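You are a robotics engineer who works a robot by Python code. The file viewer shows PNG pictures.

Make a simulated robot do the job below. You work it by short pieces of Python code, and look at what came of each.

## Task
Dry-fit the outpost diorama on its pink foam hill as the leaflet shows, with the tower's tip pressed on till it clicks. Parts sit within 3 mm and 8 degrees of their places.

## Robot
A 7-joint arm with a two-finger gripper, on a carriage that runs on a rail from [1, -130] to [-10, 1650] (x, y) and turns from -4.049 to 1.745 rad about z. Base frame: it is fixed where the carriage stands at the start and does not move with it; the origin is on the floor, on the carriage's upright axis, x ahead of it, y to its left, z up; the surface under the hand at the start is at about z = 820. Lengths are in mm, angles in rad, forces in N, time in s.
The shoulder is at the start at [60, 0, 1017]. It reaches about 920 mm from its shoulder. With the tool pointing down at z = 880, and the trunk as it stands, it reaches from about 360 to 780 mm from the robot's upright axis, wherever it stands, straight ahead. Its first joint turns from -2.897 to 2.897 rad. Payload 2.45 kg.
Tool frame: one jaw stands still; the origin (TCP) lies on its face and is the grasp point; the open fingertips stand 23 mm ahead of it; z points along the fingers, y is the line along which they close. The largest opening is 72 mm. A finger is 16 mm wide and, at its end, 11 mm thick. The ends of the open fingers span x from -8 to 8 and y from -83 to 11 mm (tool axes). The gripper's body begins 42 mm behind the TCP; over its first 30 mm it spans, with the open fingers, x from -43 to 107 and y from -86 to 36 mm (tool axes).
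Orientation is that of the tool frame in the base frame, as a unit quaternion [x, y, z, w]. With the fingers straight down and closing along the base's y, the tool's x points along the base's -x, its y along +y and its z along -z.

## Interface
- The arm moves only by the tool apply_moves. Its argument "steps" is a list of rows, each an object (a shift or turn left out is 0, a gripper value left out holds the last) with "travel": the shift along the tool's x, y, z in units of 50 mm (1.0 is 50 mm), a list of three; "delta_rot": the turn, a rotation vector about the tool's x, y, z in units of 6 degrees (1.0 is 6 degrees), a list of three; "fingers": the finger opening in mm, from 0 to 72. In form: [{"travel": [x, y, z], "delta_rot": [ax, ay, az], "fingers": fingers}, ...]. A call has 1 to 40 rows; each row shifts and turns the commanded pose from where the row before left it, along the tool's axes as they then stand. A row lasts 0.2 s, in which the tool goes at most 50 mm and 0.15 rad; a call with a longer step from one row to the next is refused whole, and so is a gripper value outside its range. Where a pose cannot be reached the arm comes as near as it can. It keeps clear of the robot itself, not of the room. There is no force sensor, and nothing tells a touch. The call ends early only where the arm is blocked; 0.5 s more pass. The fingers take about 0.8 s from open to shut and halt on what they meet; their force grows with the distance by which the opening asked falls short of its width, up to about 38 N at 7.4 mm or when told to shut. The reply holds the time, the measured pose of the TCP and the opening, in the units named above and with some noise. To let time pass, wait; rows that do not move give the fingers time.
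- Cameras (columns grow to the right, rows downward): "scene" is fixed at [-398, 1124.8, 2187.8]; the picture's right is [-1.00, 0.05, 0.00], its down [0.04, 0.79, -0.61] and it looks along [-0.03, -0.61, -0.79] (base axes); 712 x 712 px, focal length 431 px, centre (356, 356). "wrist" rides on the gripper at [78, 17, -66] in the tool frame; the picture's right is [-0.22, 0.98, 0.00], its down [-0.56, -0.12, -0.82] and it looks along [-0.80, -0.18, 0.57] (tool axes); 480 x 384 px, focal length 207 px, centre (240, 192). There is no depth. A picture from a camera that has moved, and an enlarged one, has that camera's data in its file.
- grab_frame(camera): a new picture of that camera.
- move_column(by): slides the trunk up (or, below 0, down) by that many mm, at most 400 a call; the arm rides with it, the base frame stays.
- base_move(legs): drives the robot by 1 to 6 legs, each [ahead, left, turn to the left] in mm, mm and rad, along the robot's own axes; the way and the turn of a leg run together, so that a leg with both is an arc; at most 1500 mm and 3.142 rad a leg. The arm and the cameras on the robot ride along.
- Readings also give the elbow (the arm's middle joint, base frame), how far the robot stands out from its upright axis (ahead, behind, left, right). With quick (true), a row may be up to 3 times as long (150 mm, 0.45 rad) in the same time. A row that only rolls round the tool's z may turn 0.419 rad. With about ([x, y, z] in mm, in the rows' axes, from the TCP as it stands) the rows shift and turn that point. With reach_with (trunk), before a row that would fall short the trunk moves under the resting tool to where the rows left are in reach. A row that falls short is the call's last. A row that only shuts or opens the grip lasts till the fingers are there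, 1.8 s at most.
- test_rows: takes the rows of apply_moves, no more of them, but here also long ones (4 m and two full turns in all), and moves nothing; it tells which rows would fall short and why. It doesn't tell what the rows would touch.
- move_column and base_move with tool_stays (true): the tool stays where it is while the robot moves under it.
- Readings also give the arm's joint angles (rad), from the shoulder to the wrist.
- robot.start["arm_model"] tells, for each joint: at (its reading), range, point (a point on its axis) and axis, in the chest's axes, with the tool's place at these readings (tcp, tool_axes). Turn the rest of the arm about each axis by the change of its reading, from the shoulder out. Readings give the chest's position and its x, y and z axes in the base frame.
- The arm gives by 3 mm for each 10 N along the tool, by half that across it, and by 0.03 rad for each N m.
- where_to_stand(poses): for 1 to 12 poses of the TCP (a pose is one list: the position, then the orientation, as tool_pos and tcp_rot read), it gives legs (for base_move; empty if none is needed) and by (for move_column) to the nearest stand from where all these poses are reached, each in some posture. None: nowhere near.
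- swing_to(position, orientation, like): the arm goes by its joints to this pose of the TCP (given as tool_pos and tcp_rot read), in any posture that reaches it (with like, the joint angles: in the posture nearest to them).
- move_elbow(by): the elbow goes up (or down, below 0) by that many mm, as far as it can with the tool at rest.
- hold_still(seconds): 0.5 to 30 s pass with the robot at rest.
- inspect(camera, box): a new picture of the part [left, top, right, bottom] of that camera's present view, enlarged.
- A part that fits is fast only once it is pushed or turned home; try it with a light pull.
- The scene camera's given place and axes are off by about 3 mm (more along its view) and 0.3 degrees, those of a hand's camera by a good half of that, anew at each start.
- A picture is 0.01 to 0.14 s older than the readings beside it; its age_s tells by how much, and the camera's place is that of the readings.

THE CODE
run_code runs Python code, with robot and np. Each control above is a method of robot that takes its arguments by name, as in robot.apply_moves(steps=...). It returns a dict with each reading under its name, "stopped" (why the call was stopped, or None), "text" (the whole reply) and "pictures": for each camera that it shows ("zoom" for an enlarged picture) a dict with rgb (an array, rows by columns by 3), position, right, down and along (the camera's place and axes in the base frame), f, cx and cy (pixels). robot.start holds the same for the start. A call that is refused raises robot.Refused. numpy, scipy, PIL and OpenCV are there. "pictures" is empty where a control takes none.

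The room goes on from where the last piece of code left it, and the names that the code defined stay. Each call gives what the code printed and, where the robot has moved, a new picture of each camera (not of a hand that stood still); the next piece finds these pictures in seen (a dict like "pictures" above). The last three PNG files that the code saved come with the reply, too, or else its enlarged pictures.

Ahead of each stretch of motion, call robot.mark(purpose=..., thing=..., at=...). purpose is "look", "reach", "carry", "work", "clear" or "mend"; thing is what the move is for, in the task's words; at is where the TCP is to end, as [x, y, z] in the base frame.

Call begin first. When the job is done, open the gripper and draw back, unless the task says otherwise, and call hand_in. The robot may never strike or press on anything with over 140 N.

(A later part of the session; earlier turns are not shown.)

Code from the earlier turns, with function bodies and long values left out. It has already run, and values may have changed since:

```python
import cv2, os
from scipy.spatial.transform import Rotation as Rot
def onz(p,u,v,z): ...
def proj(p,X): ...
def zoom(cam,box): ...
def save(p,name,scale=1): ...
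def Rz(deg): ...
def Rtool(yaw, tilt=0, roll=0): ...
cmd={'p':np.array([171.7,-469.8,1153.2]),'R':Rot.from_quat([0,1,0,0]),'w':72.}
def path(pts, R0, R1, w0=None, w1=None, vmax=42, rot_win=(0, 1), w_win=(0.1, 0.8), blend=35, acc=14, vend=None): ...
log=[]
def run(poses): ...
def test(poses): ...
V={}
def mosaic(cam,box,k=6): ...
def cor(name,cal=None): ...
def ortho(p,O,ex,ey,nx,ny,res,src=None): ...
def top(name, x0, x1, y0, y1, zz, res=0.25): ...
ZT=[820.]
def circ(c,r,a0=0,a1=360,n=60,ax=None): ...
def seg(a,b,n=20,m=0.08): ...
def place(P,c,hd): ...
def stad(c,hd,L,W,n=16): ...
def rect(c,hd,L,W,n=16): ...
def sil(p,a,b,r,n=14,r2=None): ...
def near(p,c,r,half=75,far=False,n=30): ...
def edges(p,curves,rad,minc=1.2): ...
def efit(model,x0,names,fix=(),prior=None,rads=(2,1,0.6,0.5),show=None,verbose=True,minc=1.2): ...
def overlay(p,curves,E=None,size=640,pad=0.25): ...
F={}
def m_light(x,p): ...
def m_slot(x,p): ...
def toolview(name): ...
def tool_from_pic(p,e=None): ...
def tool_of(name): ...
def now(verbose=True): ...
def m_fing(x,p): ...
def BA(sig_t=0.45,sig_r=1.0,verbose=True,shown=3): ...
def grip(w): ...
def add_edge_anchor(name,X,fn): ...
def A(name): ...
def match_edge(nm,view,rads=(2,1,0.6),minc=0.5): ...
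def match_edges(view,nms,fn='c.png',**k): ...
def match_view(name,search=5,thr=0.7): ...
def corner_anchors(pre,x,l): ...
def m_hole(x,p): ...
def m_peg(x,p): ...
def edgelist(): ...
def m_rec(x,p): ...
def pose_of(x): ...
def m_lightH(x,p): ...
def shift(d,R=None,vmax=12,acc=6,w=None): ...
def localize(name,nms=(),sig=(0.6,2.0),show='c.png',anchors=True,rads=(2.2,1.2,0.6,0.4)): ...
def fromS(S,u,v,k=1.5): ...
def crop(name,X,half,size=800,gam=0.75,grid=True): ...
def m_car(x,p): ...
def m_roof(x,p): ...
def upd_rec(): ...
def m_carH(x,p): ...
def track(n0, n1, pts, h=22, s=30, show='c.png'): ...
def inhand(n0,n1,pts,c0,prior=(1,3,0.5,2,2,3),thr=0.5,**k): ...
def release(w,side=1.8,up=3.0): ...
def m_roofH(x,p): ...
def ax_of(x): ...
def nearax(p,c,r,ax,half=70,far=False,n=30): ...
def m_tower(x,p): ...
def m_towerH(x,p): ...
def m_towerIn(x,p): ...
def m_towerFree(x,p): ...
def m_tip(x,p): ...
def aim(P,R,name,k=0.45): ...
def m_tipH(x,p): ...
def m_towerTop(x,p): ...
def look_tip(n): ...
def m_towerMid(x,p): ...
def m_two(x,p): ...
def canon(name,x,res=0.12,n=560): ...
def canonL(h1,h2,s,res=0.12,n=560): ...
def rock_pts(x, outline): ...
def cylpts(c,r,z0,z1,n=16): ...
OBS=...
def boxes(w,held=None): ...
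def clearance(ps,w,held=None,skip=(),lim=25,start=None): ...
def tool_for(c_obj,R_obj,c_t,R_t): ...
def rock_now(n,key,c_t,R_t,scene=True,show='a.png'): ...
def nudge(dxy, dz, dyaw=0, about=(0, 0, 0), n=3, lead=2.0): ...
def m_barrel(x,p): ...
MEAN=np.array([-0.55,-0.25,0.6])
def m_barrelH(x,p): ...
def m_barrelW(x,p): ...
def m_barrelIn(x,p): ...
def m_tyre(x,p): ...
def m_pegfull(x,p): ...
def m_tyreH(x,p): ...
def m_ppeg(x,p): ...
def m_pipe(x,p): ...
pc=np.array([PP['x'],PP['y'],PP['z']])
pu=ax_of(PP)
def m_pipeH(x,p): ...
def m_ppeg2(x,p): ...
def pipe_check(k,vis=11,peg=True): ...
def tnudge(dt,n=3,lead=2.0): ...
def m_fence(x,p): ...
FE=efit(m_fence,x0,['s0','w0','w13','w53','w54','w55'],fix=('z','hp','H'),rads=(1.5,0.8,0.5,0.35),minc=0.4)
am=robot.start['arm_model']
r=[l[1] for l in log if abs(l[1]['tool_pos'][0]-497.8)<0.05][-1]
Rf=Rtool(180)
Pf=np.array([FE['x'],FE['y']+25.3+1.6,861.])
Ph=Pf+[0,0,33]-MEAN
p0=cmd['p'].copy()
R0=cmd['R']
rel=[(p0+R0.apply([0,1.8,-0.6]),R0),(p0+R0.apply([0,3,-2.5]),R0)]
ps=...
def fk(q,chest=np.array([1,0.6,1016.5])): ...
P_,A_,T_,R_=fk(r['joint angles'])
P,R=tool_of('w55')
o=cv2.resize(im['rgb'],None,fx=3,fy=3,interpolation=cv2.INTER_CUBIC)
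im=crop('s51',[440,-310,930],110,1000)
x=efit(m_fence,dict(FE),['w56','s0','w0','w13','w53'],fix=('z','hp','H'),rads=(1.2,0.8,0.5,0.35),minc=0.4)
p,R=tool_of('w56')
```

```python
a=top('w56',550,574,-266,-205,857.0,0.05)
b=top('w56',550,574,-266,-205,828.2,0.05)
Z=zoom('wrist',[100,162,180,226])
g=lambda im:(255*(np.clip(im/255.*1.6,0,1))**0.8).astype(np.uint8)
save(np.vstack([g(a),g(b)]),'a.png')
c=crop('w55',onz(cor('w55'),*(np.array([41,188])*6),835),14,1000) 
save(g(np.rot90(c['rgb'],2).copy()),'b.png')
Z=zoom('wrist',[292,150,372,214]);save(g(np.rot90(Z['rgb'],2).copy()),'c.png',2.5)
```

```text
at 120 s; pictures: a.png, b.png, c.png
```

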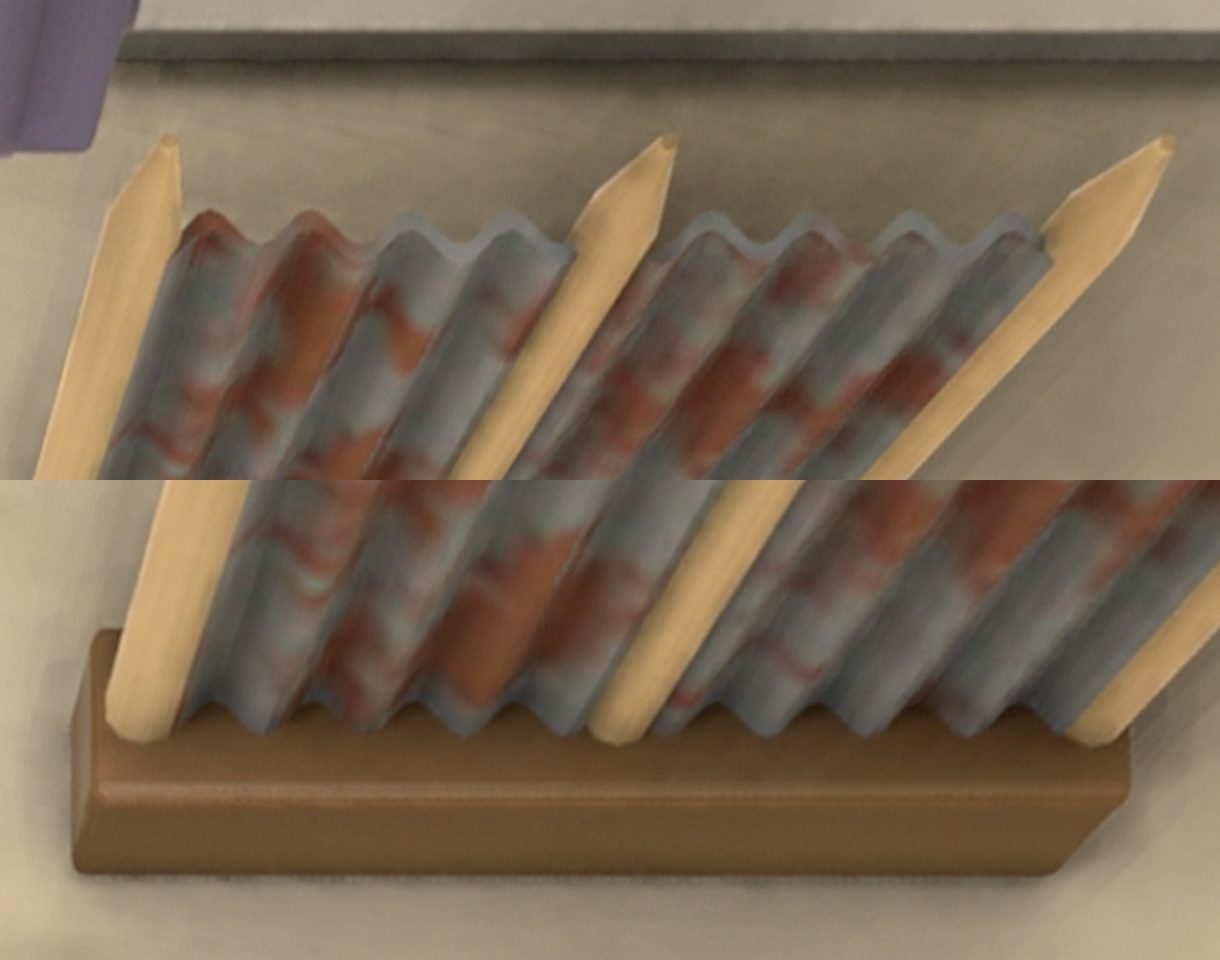

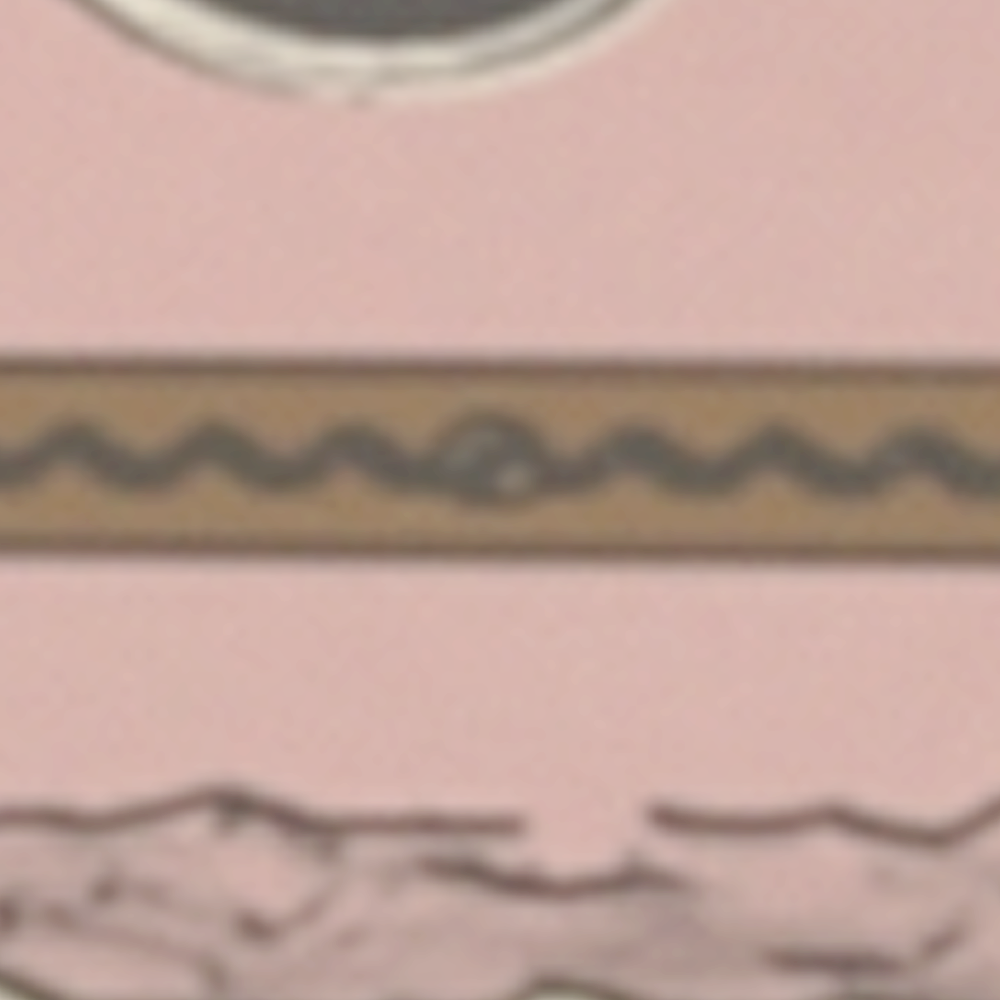

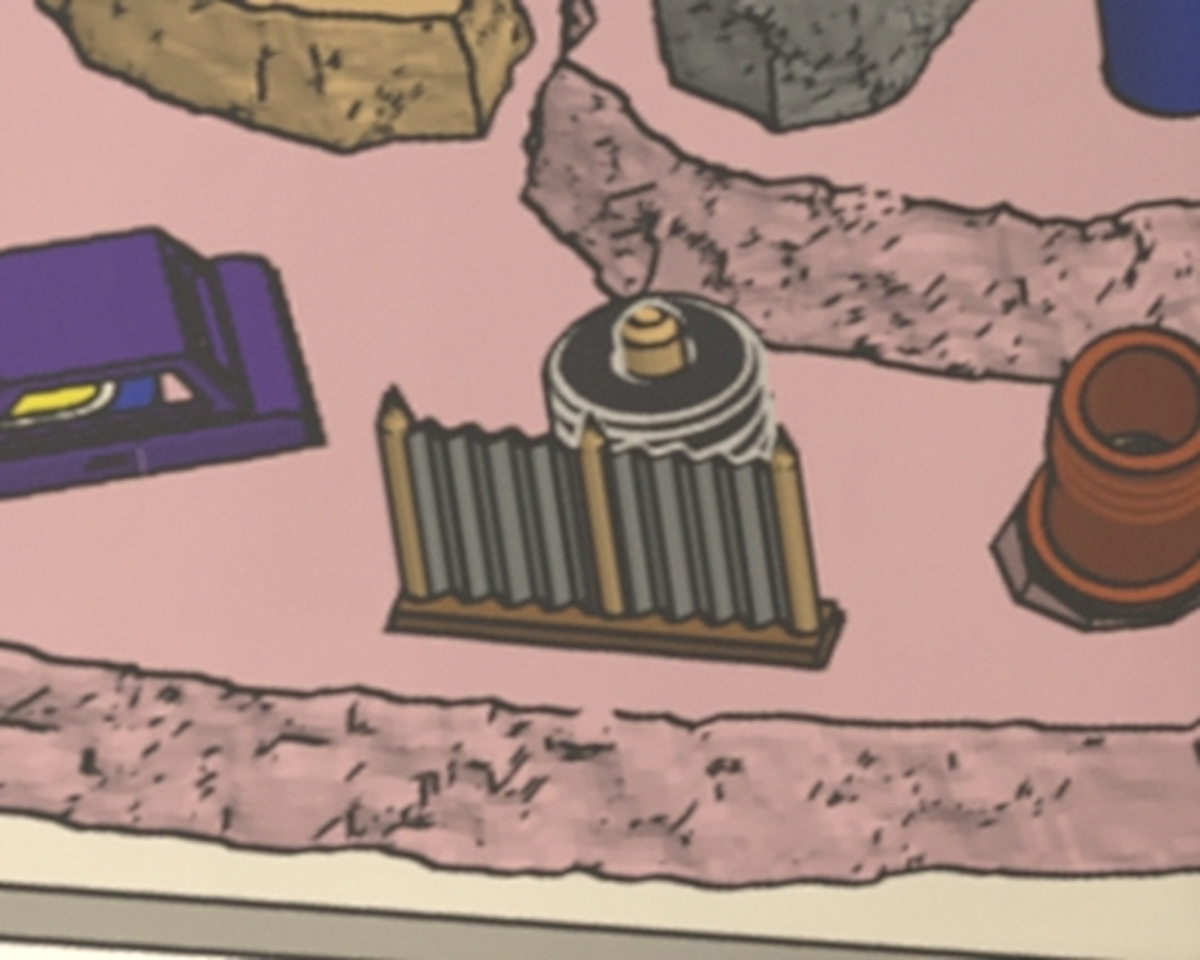

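```python
FE=x
P,Rc=aim(np.array([562.0,-235.42+25.3+1.5,861]),Rtool(179.8),'w56',k=0.25)
print(P,cmd['p'])
run(path([cmd['p'],P],cmd['R'],Rc,vmax=12,acc=6))
V['w57']=mosaic('wrist',[0,0,480,260]);V['s57']=mosaic('scene',[95,265,200,375])
localize('w57',[])
x=efit(m_fence,dict(FE),['w57'],fix=('z','hp','H','L','W','s','r'),rads=(1.2,0.8,0.5,0.35),minc=0.4,show='d.png')
p,R=tool_of('w57');print('fence in tool',R.inv().apply(np.array([x['x'],x['y'],x['z']])-p))
save(crop('s57',[520,-190,890],90,900),'e.png')
```

```text
[ 562.42 -208.77  860.24] [ 562.57 -208.28  893.4 ]
t 121.9 stopped None pos [562.8, -207.9, 861.5] err [0.38 0.87 1.26] rot err deg [-0.18 -0.3  -0.15] w 59.0 q [0.888, 0.953, 0.791, 1.691, -1.131, 1.021, 0.005]
w57 n 18 e [-0.03 -0.42 -0.05 -0.01  0.65 -0.53] med 0.43 tool [ 563.15 -208.31  861.41] off [0.74 0.46 1.17] rot off [-0.16 -0.1  -0.06]
Traceback (most recent call last):
  File "code118", line 8, in <module>
    x=efit(m_fence,dict(FE),['w57'],fix=('z','hp','H','L','W','s','r'),rads=(1.2,0.8,0.5,0.35),minc=0.4,show='d.png')
  File "code15", line 49, in efit
    s=least_squares(res,[x[k] for k in keys],loss='cauchy',f_scale=max(1.,rad*2));x.update(zip(keys,s.x))
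  File "code15", line 46, in res
    for C,(q,nr,ok,sg) in zip(model(y,p),e): o.append((((proj(p,C)-q)*nr).sum(1)/sg)[ok])
                                                         ~~~~~~~~~^~
ValueError: operands could not be broadcast together with shapes (8,2) (12,2)
at 122 s; pictures: scene, wrist, 2291_zoom.png, 2292_zoom.png, 2294_zoom.png
```

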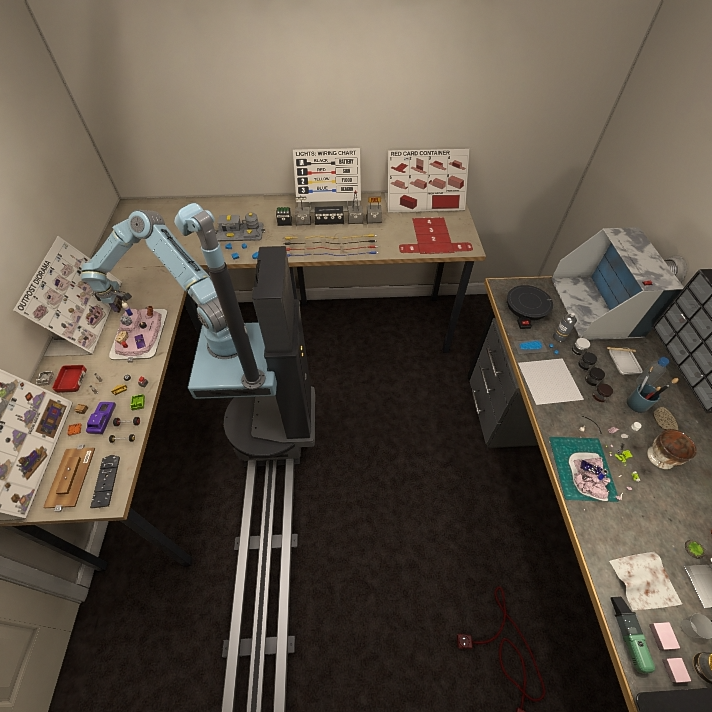

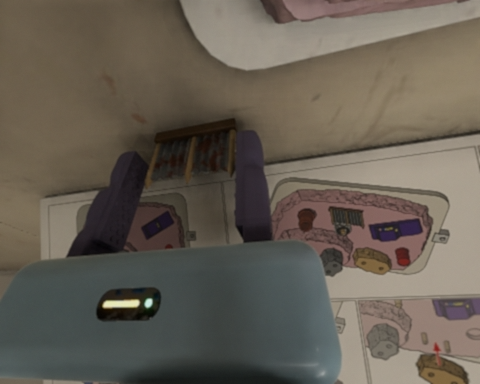

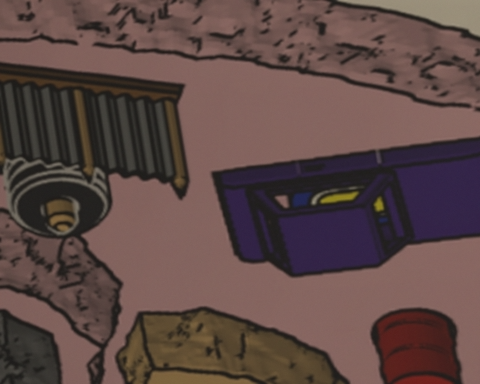

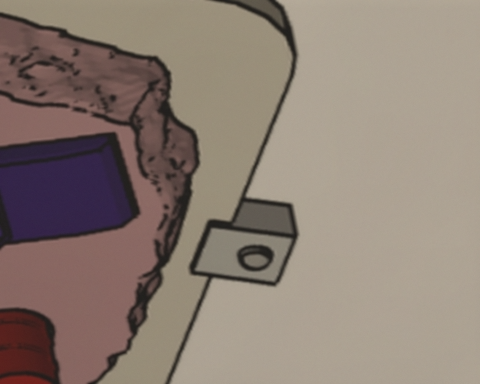

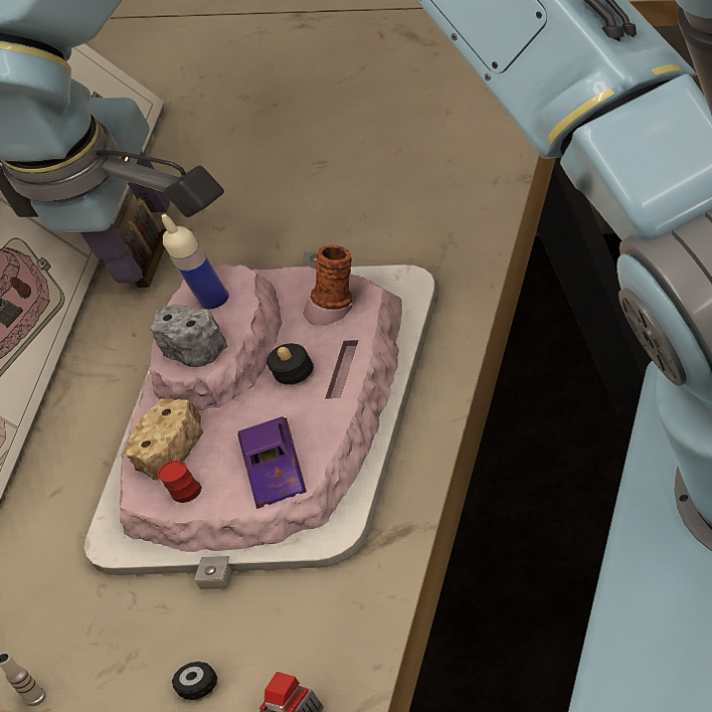

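```python
def m_fenceH(x,p):
    x=dict(FE2,**x);c,Q=pose_of(x);T=lambda P:Q.apply(P)+c
    L,W,H=x['L']/2,x['W']/2,x['H']
    o=[T(seg([-L,W,0],[L,W,0],30,0.04)),T(seg([-L,W,0],[-L,W,H],8,0.2))]
    if p['cam']=='scene': return o+[T(seg([L,-W,0],[L,W,0],8,0.2)),T(seg([L,-W,0],[L,-W,H],8,0.2))][:x.get('ns',2)]
    o.append(T(seg([L-0.25,W,0],[L-0.25,W,H],8,0.2)))
    o+=sil(p,T([0,0,H+2]),T([0,0,35]),x['r'],14)
    for k in(-1,1):
        S=sil(p,T([k*x['s'],0,H+2]),T([k*x['s'],0,35]),x['r'],14)
        j=int(np.argmin([k*Q.inv().apply(q[0]-c)[0] for q in S]));o.append(S[j])
    for k in(-1,0,1): o+=sil(p,T([k*x['s'],0,x['hc']+0.8]),T([k*x['s'],0,x['hc']+3.4]),x['r']-0.25,6,r2=x['r']-1.05)[:2 if k==0 else 0]
    return o
FE2=dict(FE,s=23.52,r=1.75,H=6.8,hc=37.2)
FE2=efit(m_fenceH,dict(FE2),['w56','w57','w53','w0'],fix=('z','hp','H'),rads=(0.8,0.5,0.35),minc=0.4,show='d.png')
x=efit(m_fenceH,dict(x=FE2['x'],y=FE2['y'],z=FE2['z'],hd=FE2['hd']),['w57'],fix=('z',),rads=(0.8,0.5,0.35),minc=0.4,show='c.png')
p,R=tool_of('w57');print('fence in tool',R.inv().apply(np.array([x['x'],x['y'],x['z']])-p))
```

```text
x=561.30(0.08) y=-235.31(0.03) hd=90.11(0.14) L=52.05(0.13) W=6.50(0.18) s=23.58(0.05) r=1.57(0.04) hc=38.24(0.22) | n 438 med 0.89
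x=561.28(0.04) y=-235.28(0.05) hd=90.06(0.14) | n 117 med 0.42
fence in tool [  1.83 -26.92  40.18]
at 122 s; pictures: c.png
```

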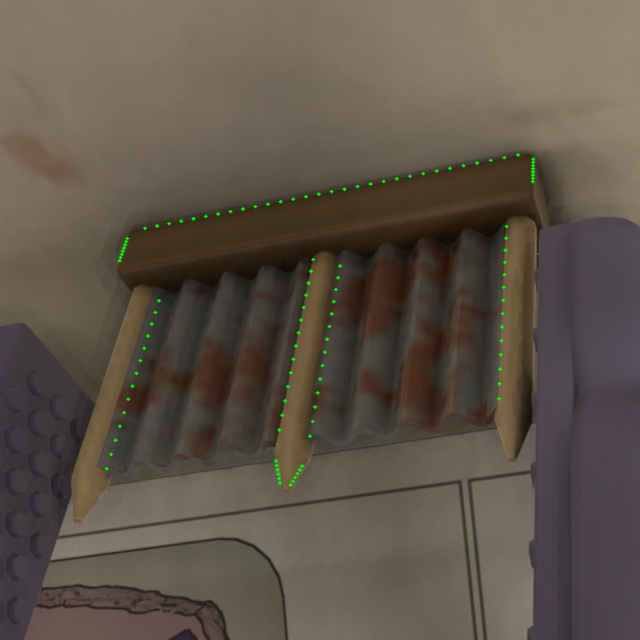

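```python
def m_fence3(x,p):
    x=dict(FE3,**x);c,Q=pose_of(x);T=lambda P:Q.apply(P)+c;o=[]
    for k in(-1,0,1):
        o+=sil(p,T([k*x['s'],0,x['hc']+0.7]),T([k*x['s'],0,x['hc']+3.2]),x['r1'],7,r2=x['r2'])
    for k in(-1,1):
        S=sil(p,T([k*x['s'],0,12]),T([k*x['s'],0,35]),x['r'],14)
        j=int(np.argmax([k*Q.inv().apply(q[0]-c)[0] for q in S]));o.append(S[j])
    return o
FE3=dict(x=562.0,y=-235.42,z=ZT[0],hd=90,s=23.55,r=1.75,hc=37.2,r1=1.6,r2=0.8)
vs=['w56','w57','w53','w0','w13','w14','s0','s55']
FE3=efit(m_fence3,dict(FE3),vs,fix=('z','hc'),rads=(0.7,0.5,0.35),minc=0.4)
ims=[overlay(cor(n),m_fence3(FE3,cor(n)),edges(cor(n),m_fence3(FE3,cor(n)),0.35,0.4)) for n in ['w56','w57','w53','w0','w13','s0']]
save(np.vstack([np.hstack(ims[:3]),np.hstack(ims[3:])]),'b.png')
# end faces, seen square on
ims=[]
for n,yy in [('w56',FE3['y']+26),('s0',FE3['y']+26),('w0',FE3['y']-26),('w50',FE3['y']-26),('w45',FE3['y']-26)]:
    im=ortho(cor(n),[FE3['x']-9,yy,ZT[0]+12],[1,0,0],[0,0,-1],360,300,0.05);im=g(im).copy()
    for xx in(-4.5,0,4.5): cv2.line(im,(int((xx+9)/0.05),0),(int((xx+9)/0.05),300),(0,255,0),1)
    for zz in(0,7): cv2.line(im,(0,int((12-zz)/0.05)),(360,int((12-zz)/0.05)),(0,255,0),1)
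    ims.append(im)
save(np.hstack(ims),'a.png')
```

```text
x=561.97(0.04) y=-235.45(0.02) hd=89.77(0.10) s=23.48(0.03) r=1.82(0.04) r1=1.53(0.03) r2=0.80(0.03) | n 555 med 0.67
at 122 s; pictures: b.png, a.png
```

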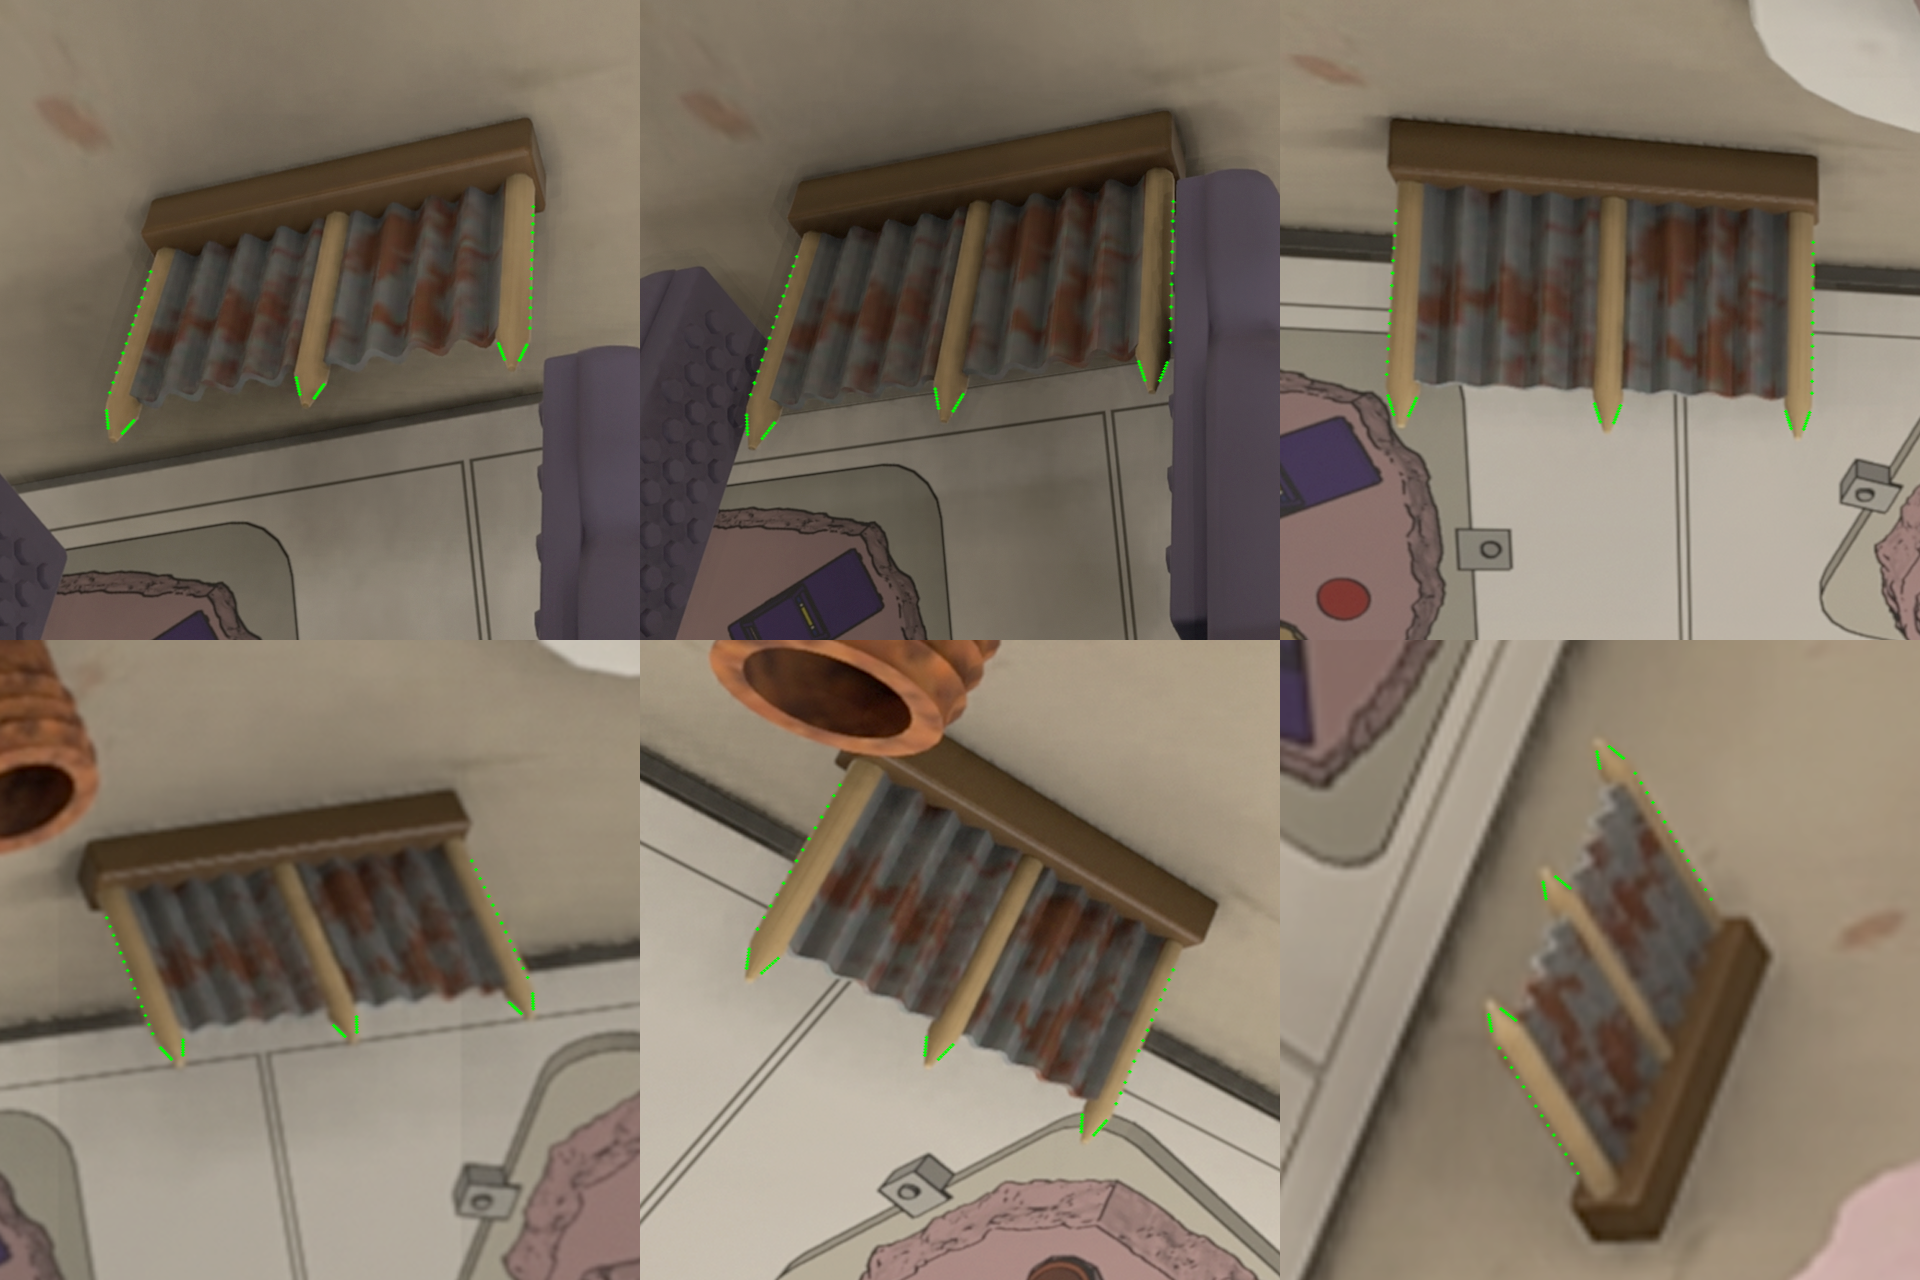

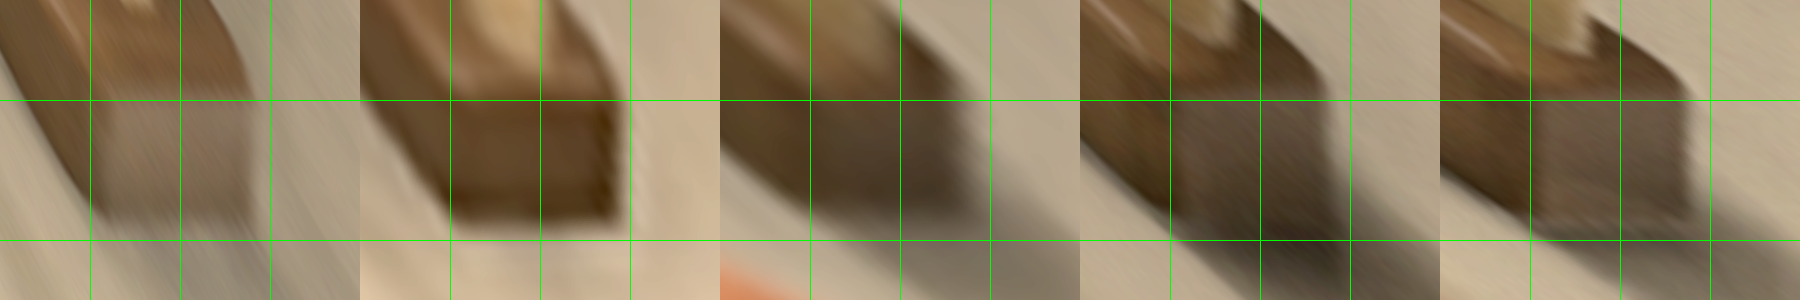

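```python
grip(47.5)
V['w58']=mosaic('wrist',[0,0,480,260]);V['s58']=mosaic('scene',[95,265,200,375])
localize('w58',[])
FE4=dict(FE3,L=51.9,W=7.9,H=7)
def m_fence4(x,p):
    x=dict(FE4,**x);c,Q=pose_of(x);T=lambda P:Q.apply(P)+c;L,W,H=x['L']/2,x['W']/2,x['H']
    o=[T(seg([-L,W,0],[L,W,0],30,0.04)),T(seg([-L,W,0],[-L,W,H],8,0.25))]
    if p['cam']=='wrist':
        for k in(-1,0,1): o+=sil(p,T([k*x['s'],0,x['hc']+0.7]),T([k*x['s'],0,x['hc']+3.2]),x['r1'],7,r2=x['r2'])
        for k in(-1,1):
            S=sil(p,T([k*x['s'],0,9]),T([k*x['s'],0,14]),x['r'],8)
            o.append(S[int(np.argmax([k*Q.inv().apply(q[0]-c)[0] for q in S]))])
    return o
y=efit(m_fence4,dict(FE4),['w56','w57'],fix=[k for k in FE4 if k not in('L','W')],rads=(0.7,0.5,0.35),minc=0.4);FE4.update(y)
for n,dy in(('w57',0),('w58',1.7)):
    x=efit(m_fence4,dict(x=FE4['x'],y=FE4['y']+dy,z=FE4['z'],hd=FE4['hd'],rx=0,ry=0),[n],fix=('z',),rads=(1.2,0.7,0.5,0.35),minc=0.4,show='d.png',prior=dict(rx=3,ry=3))
    p,R=tool_of(n);c,Q=pose_of(x);fe_t=R.inv().apply(c-p);fe_R=R.inv()*Q;print(n,'fence in tool',fe_t,np.degrees((Rtool(180)*fe_R*Rz(-90)).as_rotvec()))
```

```text
grip 49.9 None t 122.6
w58 n 19 e [-0.02 -0.41  0.11  0.12  1.32 -0.41] med 0.34 tool [ 563.13 -208.39  861.42] off [0.71 0.39 1.18] rot off [-0.15 -0.06 -0.05]
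L=51.21(0.17) W=8.09(0.08) | n 194 med 0.90
x=562.06(0.05) y=-235.62(0.09) hd=89.88(0.15) rx=-0.06(0.14) ry=0.09(0.18) | n 101 med 0.31
w57 fence in tool [  1.05 -27.25  40.18] [0.03 0.12 0.02]
x=562.09(0.05) y=-234.00(0.08) hd=89.97(0.15) rx=-0.11(0.17) ry=0.14(0.29) | n 101 med 0.40
w58 fence in tool [  0.98 -25.56  40.19] [-0.03  0.13  0.1 ]
at 123 s; pictures: scene, wrist, d.png
```

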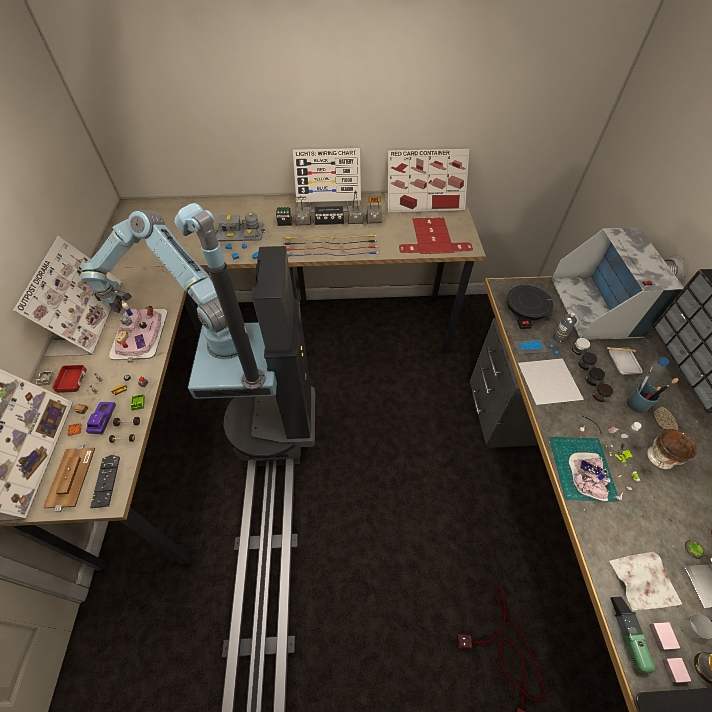

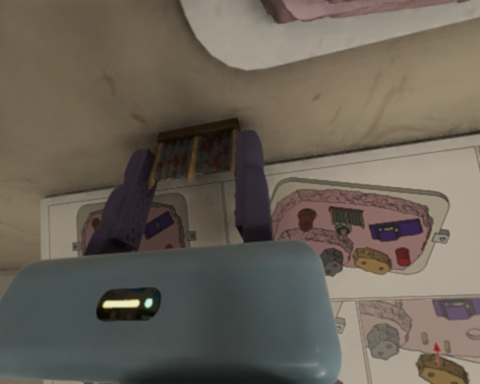

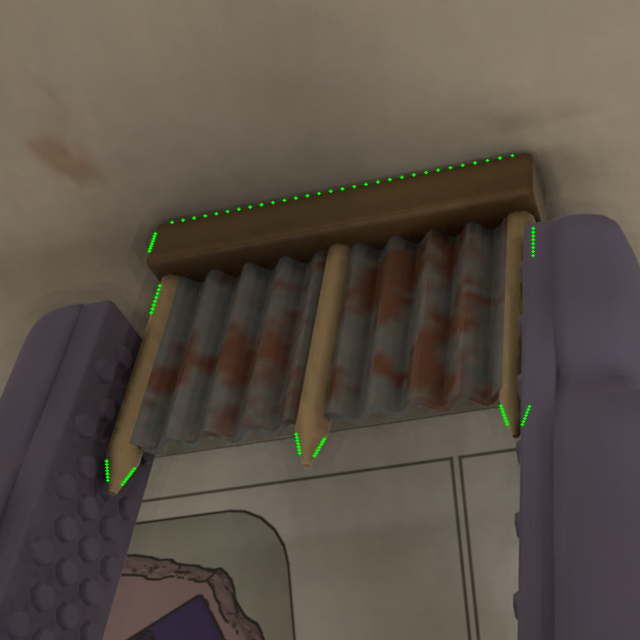

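```python
fe_t=np.array([1.0,-25.4,40.2])
SL=np.mean([A('slot%d'%i)['X'] for i in range(4)],0);d=A('slot0')['X']+A('slot1')['X']-A('slot2')['X']-A('slot3')['X'];SLh=np.degrees(np.arctan2(d[1],d[0]));print(SL,SLh)
Rs=Rtool(180+SLh-90.1)
Ps=np.r_[SL[:2],844]-Rs.apply(fe_t)
Ph=Ps+[0,0,11.5]-MEAN
p0=cmd['p'].copy()
ps=path([p0,p0+[-2,-5,88],[430,-196,960],Ph+[0,-22,58],Ph+[0,0,30],Ph],cmd['R'],Rs,blend=[45,50,25,14])
clearance(ps,50,held=([-4,-52,-2],[6,1,40.3]),skip=('fence',),lim=32)
print(len(ps));test(ps+[(Ps,Rs)])
clearance([(Ps,Rs)],58,skip=('fence',),lim=25,start=(Ph,Rs))
```

```text
[384.68 -98.61 850.03] 90.31215291280299
{('tower', 'fix'): 24.0, ('tower', 'cam'): 13.2, ('tower', 'arm'): 21.4, ('leaflet', 'fix'): 30.7, ('leaflet', 'mov'): 30.7, ('pipe', 'mov'): 13.9, ('pipe', 'held'): 12.5, ('tyre', 'fix'): 20.3, ('tyre', 'mov'): 21.7, ('tyre', 'held'): 12.7, ('pegs', 'fix'): 28.2, ('pegs', 'mov'): 16.5, ('pegs', 'held'): 19.7, ('car', 'fix'): 22.2, ('car', 'held'): 27.4, ('hill', 'fix'): 22.1, ('hill', 'mov'): 22.1, ('hill', 'held'): 4.8}
12
every row is in reach
{('pipe', 'mov'): 5.3, ('tyre', 'fix'): 19.8, ('pegs', 'mov'): 4.8, ('car', 'fix'): 19.3, ('hill', 'fix'): 11.2, ('hill', 'mov'): 11.2}
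at 123 s; pictures: scene, wrist
```

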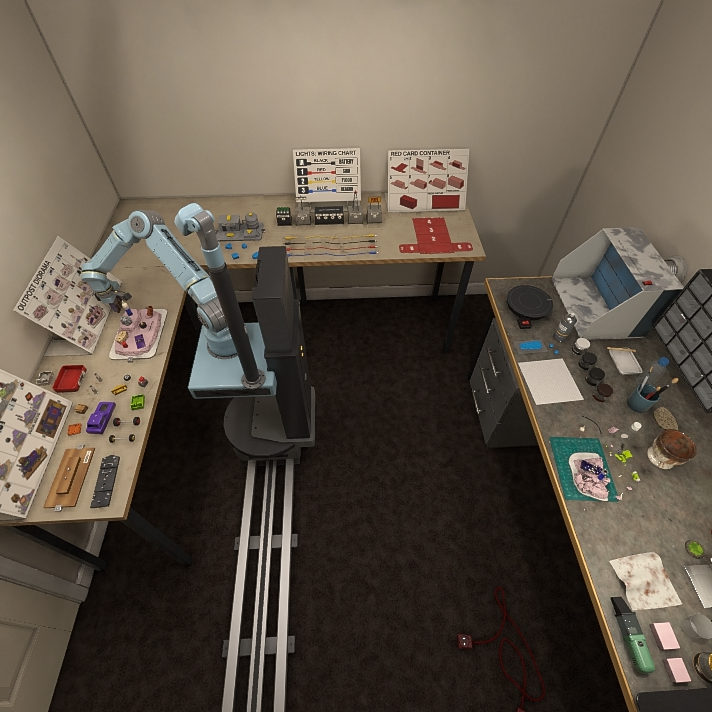

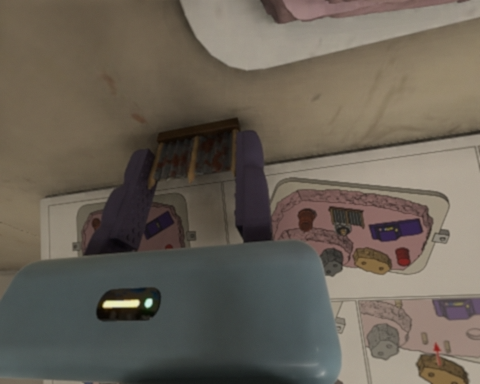

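```python
ps=path([p0,p0+[-2,-5,90],[430,-198,962],Ph+[0,-14,66],Ph+[0,0,30],Ph],cmd['R'],Rs,blend=[45,50,25,14])
clearance(ps,50,held=([-4,-52,-2],[6,1,40.3]),skip=('fence',),lim=25)
robot.mark(purpose='carry',thing='fence',at=[float(v) for v in Ps])
run(ps)
V['w59']=mosaic('wrist',[0,0,480,260]);V['s59']=mosaic('scene',[95,265,200,375])
localize('w59',['slot1','slot2','rec2'])
def fence_check(k,fixz=True):
    n='w%d'%k;p,R=tool_of(n);c=p+R.apply(fe_t);Q=R*fe_R;e=Q.apply([1,0,0]);hd=np.degrees(np.arctan2(e[1],e[0]))
    print('by tool',c-np.r_[SL[:2],844],'hd',hd-SLh,'slope',np.degrees(e[2]))
    x=efit(m_fence4,dict(x=c[0],y=c[1],z=c[2],hd=hd,rx=0,ry=0),[n],fix=('z',),rads=(1.0,0.6,0.4,0.3),minc=0.4,show='d.png',prior=dict(rx=3,ry=3))
    print('by fit',np.array([x['x'],x['y'],x['z']])-np.r_[SL[:2],844],'hd',x['hd']-SLh)
    save(np.hstack([crop(n,c+[0,0,8],48,900)['rgb'],crop('s%d'%k,c+[0,0,8],55,900)['rgb']]),'e.png')
fence_check(59)
```

```text
{('tower', 'cam'): 13.2, ('tower', 'arm'): 21.4, ('pipe', 'mov'): 13.9, ('pipe', 'held'): 20.4, ('tyre', 'fix'): 20.3, ('tyre', 'mov'): 21.7, ('tyre', 'held'): 12.7, ('pegs', 'mov'): 16.5, ('pegs', 'held'): 19.7, ('car', 'fix'): 22.2, ('hill', 'fix'): 22.1, ('hill', 'mov'): 22.1, ('hill', 'held'): 4.8}
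t 125.6 stopped None pos [387.0, -73.9, 896.2] err [ 0.86 -0.95  1.1 ] rot err deg [ 0.11  0.   -0.1 ] w 49.9 q [0.918, 0.574, 0.866, 2.412, -1.105, 0.62, 0.574]
w59 n 40 e [-0.3  -1.31  0.67  0.46 -0.34  0.79] med 0.27 tool [386.8  -73.41 895.9 ] off [ 0.66 -0.45  0.8 ] rot off [ 0.08  0.11 -0.12]
by tool [ 1.08 -0.15 11.67] hd -0.12274854844694971 slope 0.05074882837625623
x=385.95(0.05) y=-99.00(0.08) hd=89.96(0.13) rx=-0.10(0.13) ry=0.31(0.27) | n 101 med 0.21
by fit [ 1.27 -0.4  11.67] hd -0.3508935572603349
at 126 s; pictures: scene, wrist, c.png, d.png, e.png
```

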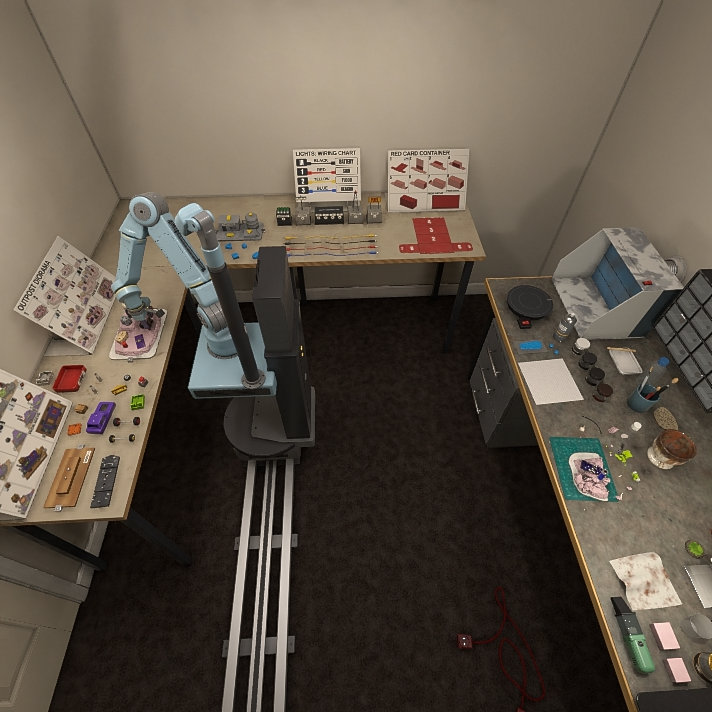

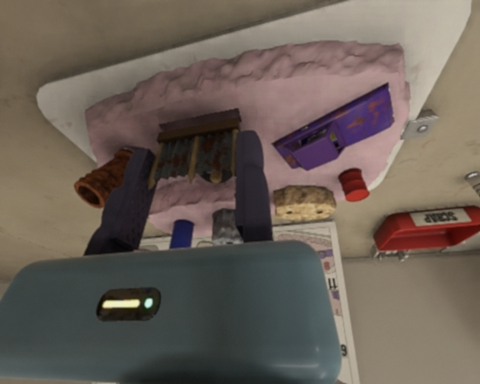

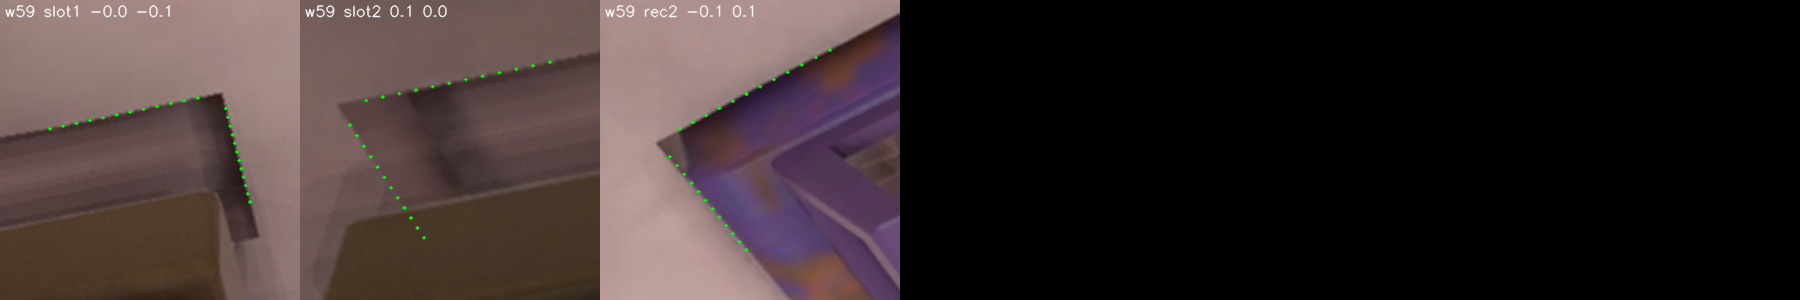

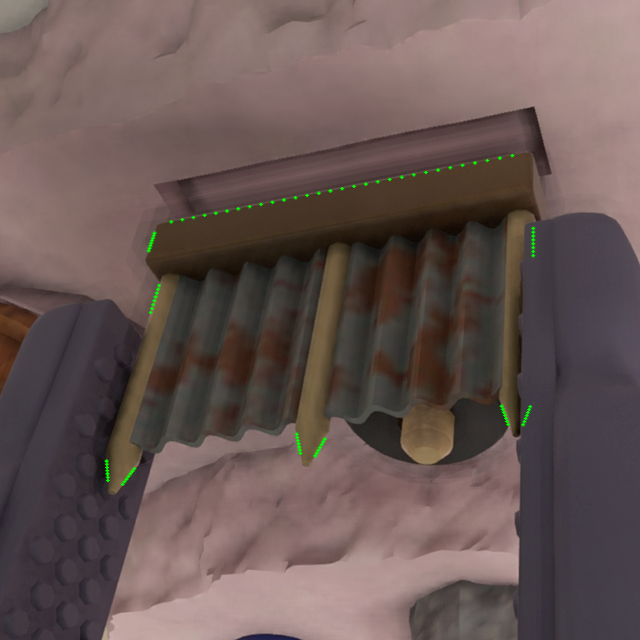

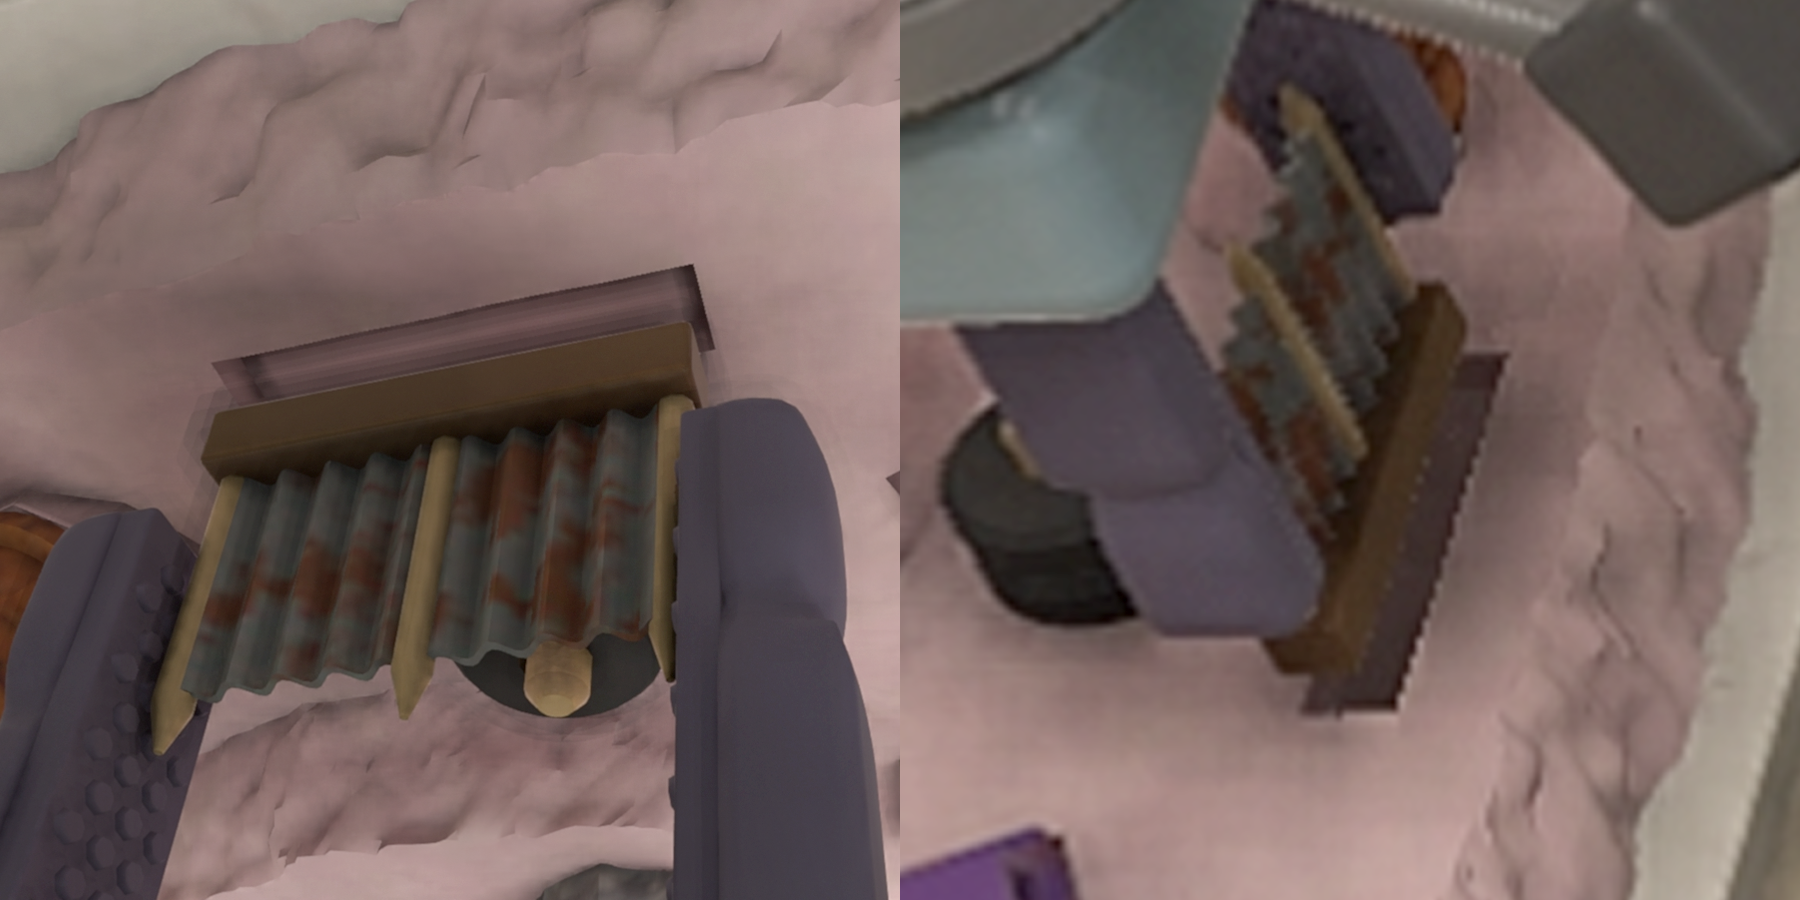

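```python
nudge((-0.8,0.1),-4.9,dyaw=0.15,about=fe_t)
V['w60']=mosaic('wrist',[0,0,480,260]);V['s60']=mosaic('scene',[95,265,200,375])
localize('w60',['slot1','rec2'])
fence_check(60)
```

```text
t 126.4 stopped None pos [386.6, -73.0, 889.8] err [ 1.33 -0.15 -0.4 ] rot err deg [ 0.11  0.   -0.25] w 49.9 q [0.897, 0.581, 0.843, 2.419, -1.127, 0.6, 0.606]
w60 n 37 e [ 0.23 -0.76  0.18  0.15  0.17 -0.9 ] med 0.29 tool [385.91 -72.11 890.49] off [0.64 0.74 0.29] rot off [ 0.04  0.06 -0.21]
by tool [0.25 1.12 6.27] hd -0.05377495213586769 slope 0.009728094001251677
x=385.09(0.05) y=-97.74(0.08) hd=90.14(0.15) rx=-0.09(0.17) ry=0.26(0.30) | n 99 med 0.25
by fit [0.41 0.87 6.27] hd -0.17308743208702992
at 126 s; pictures: scene, wrist, c.png, d.png, e.png
```

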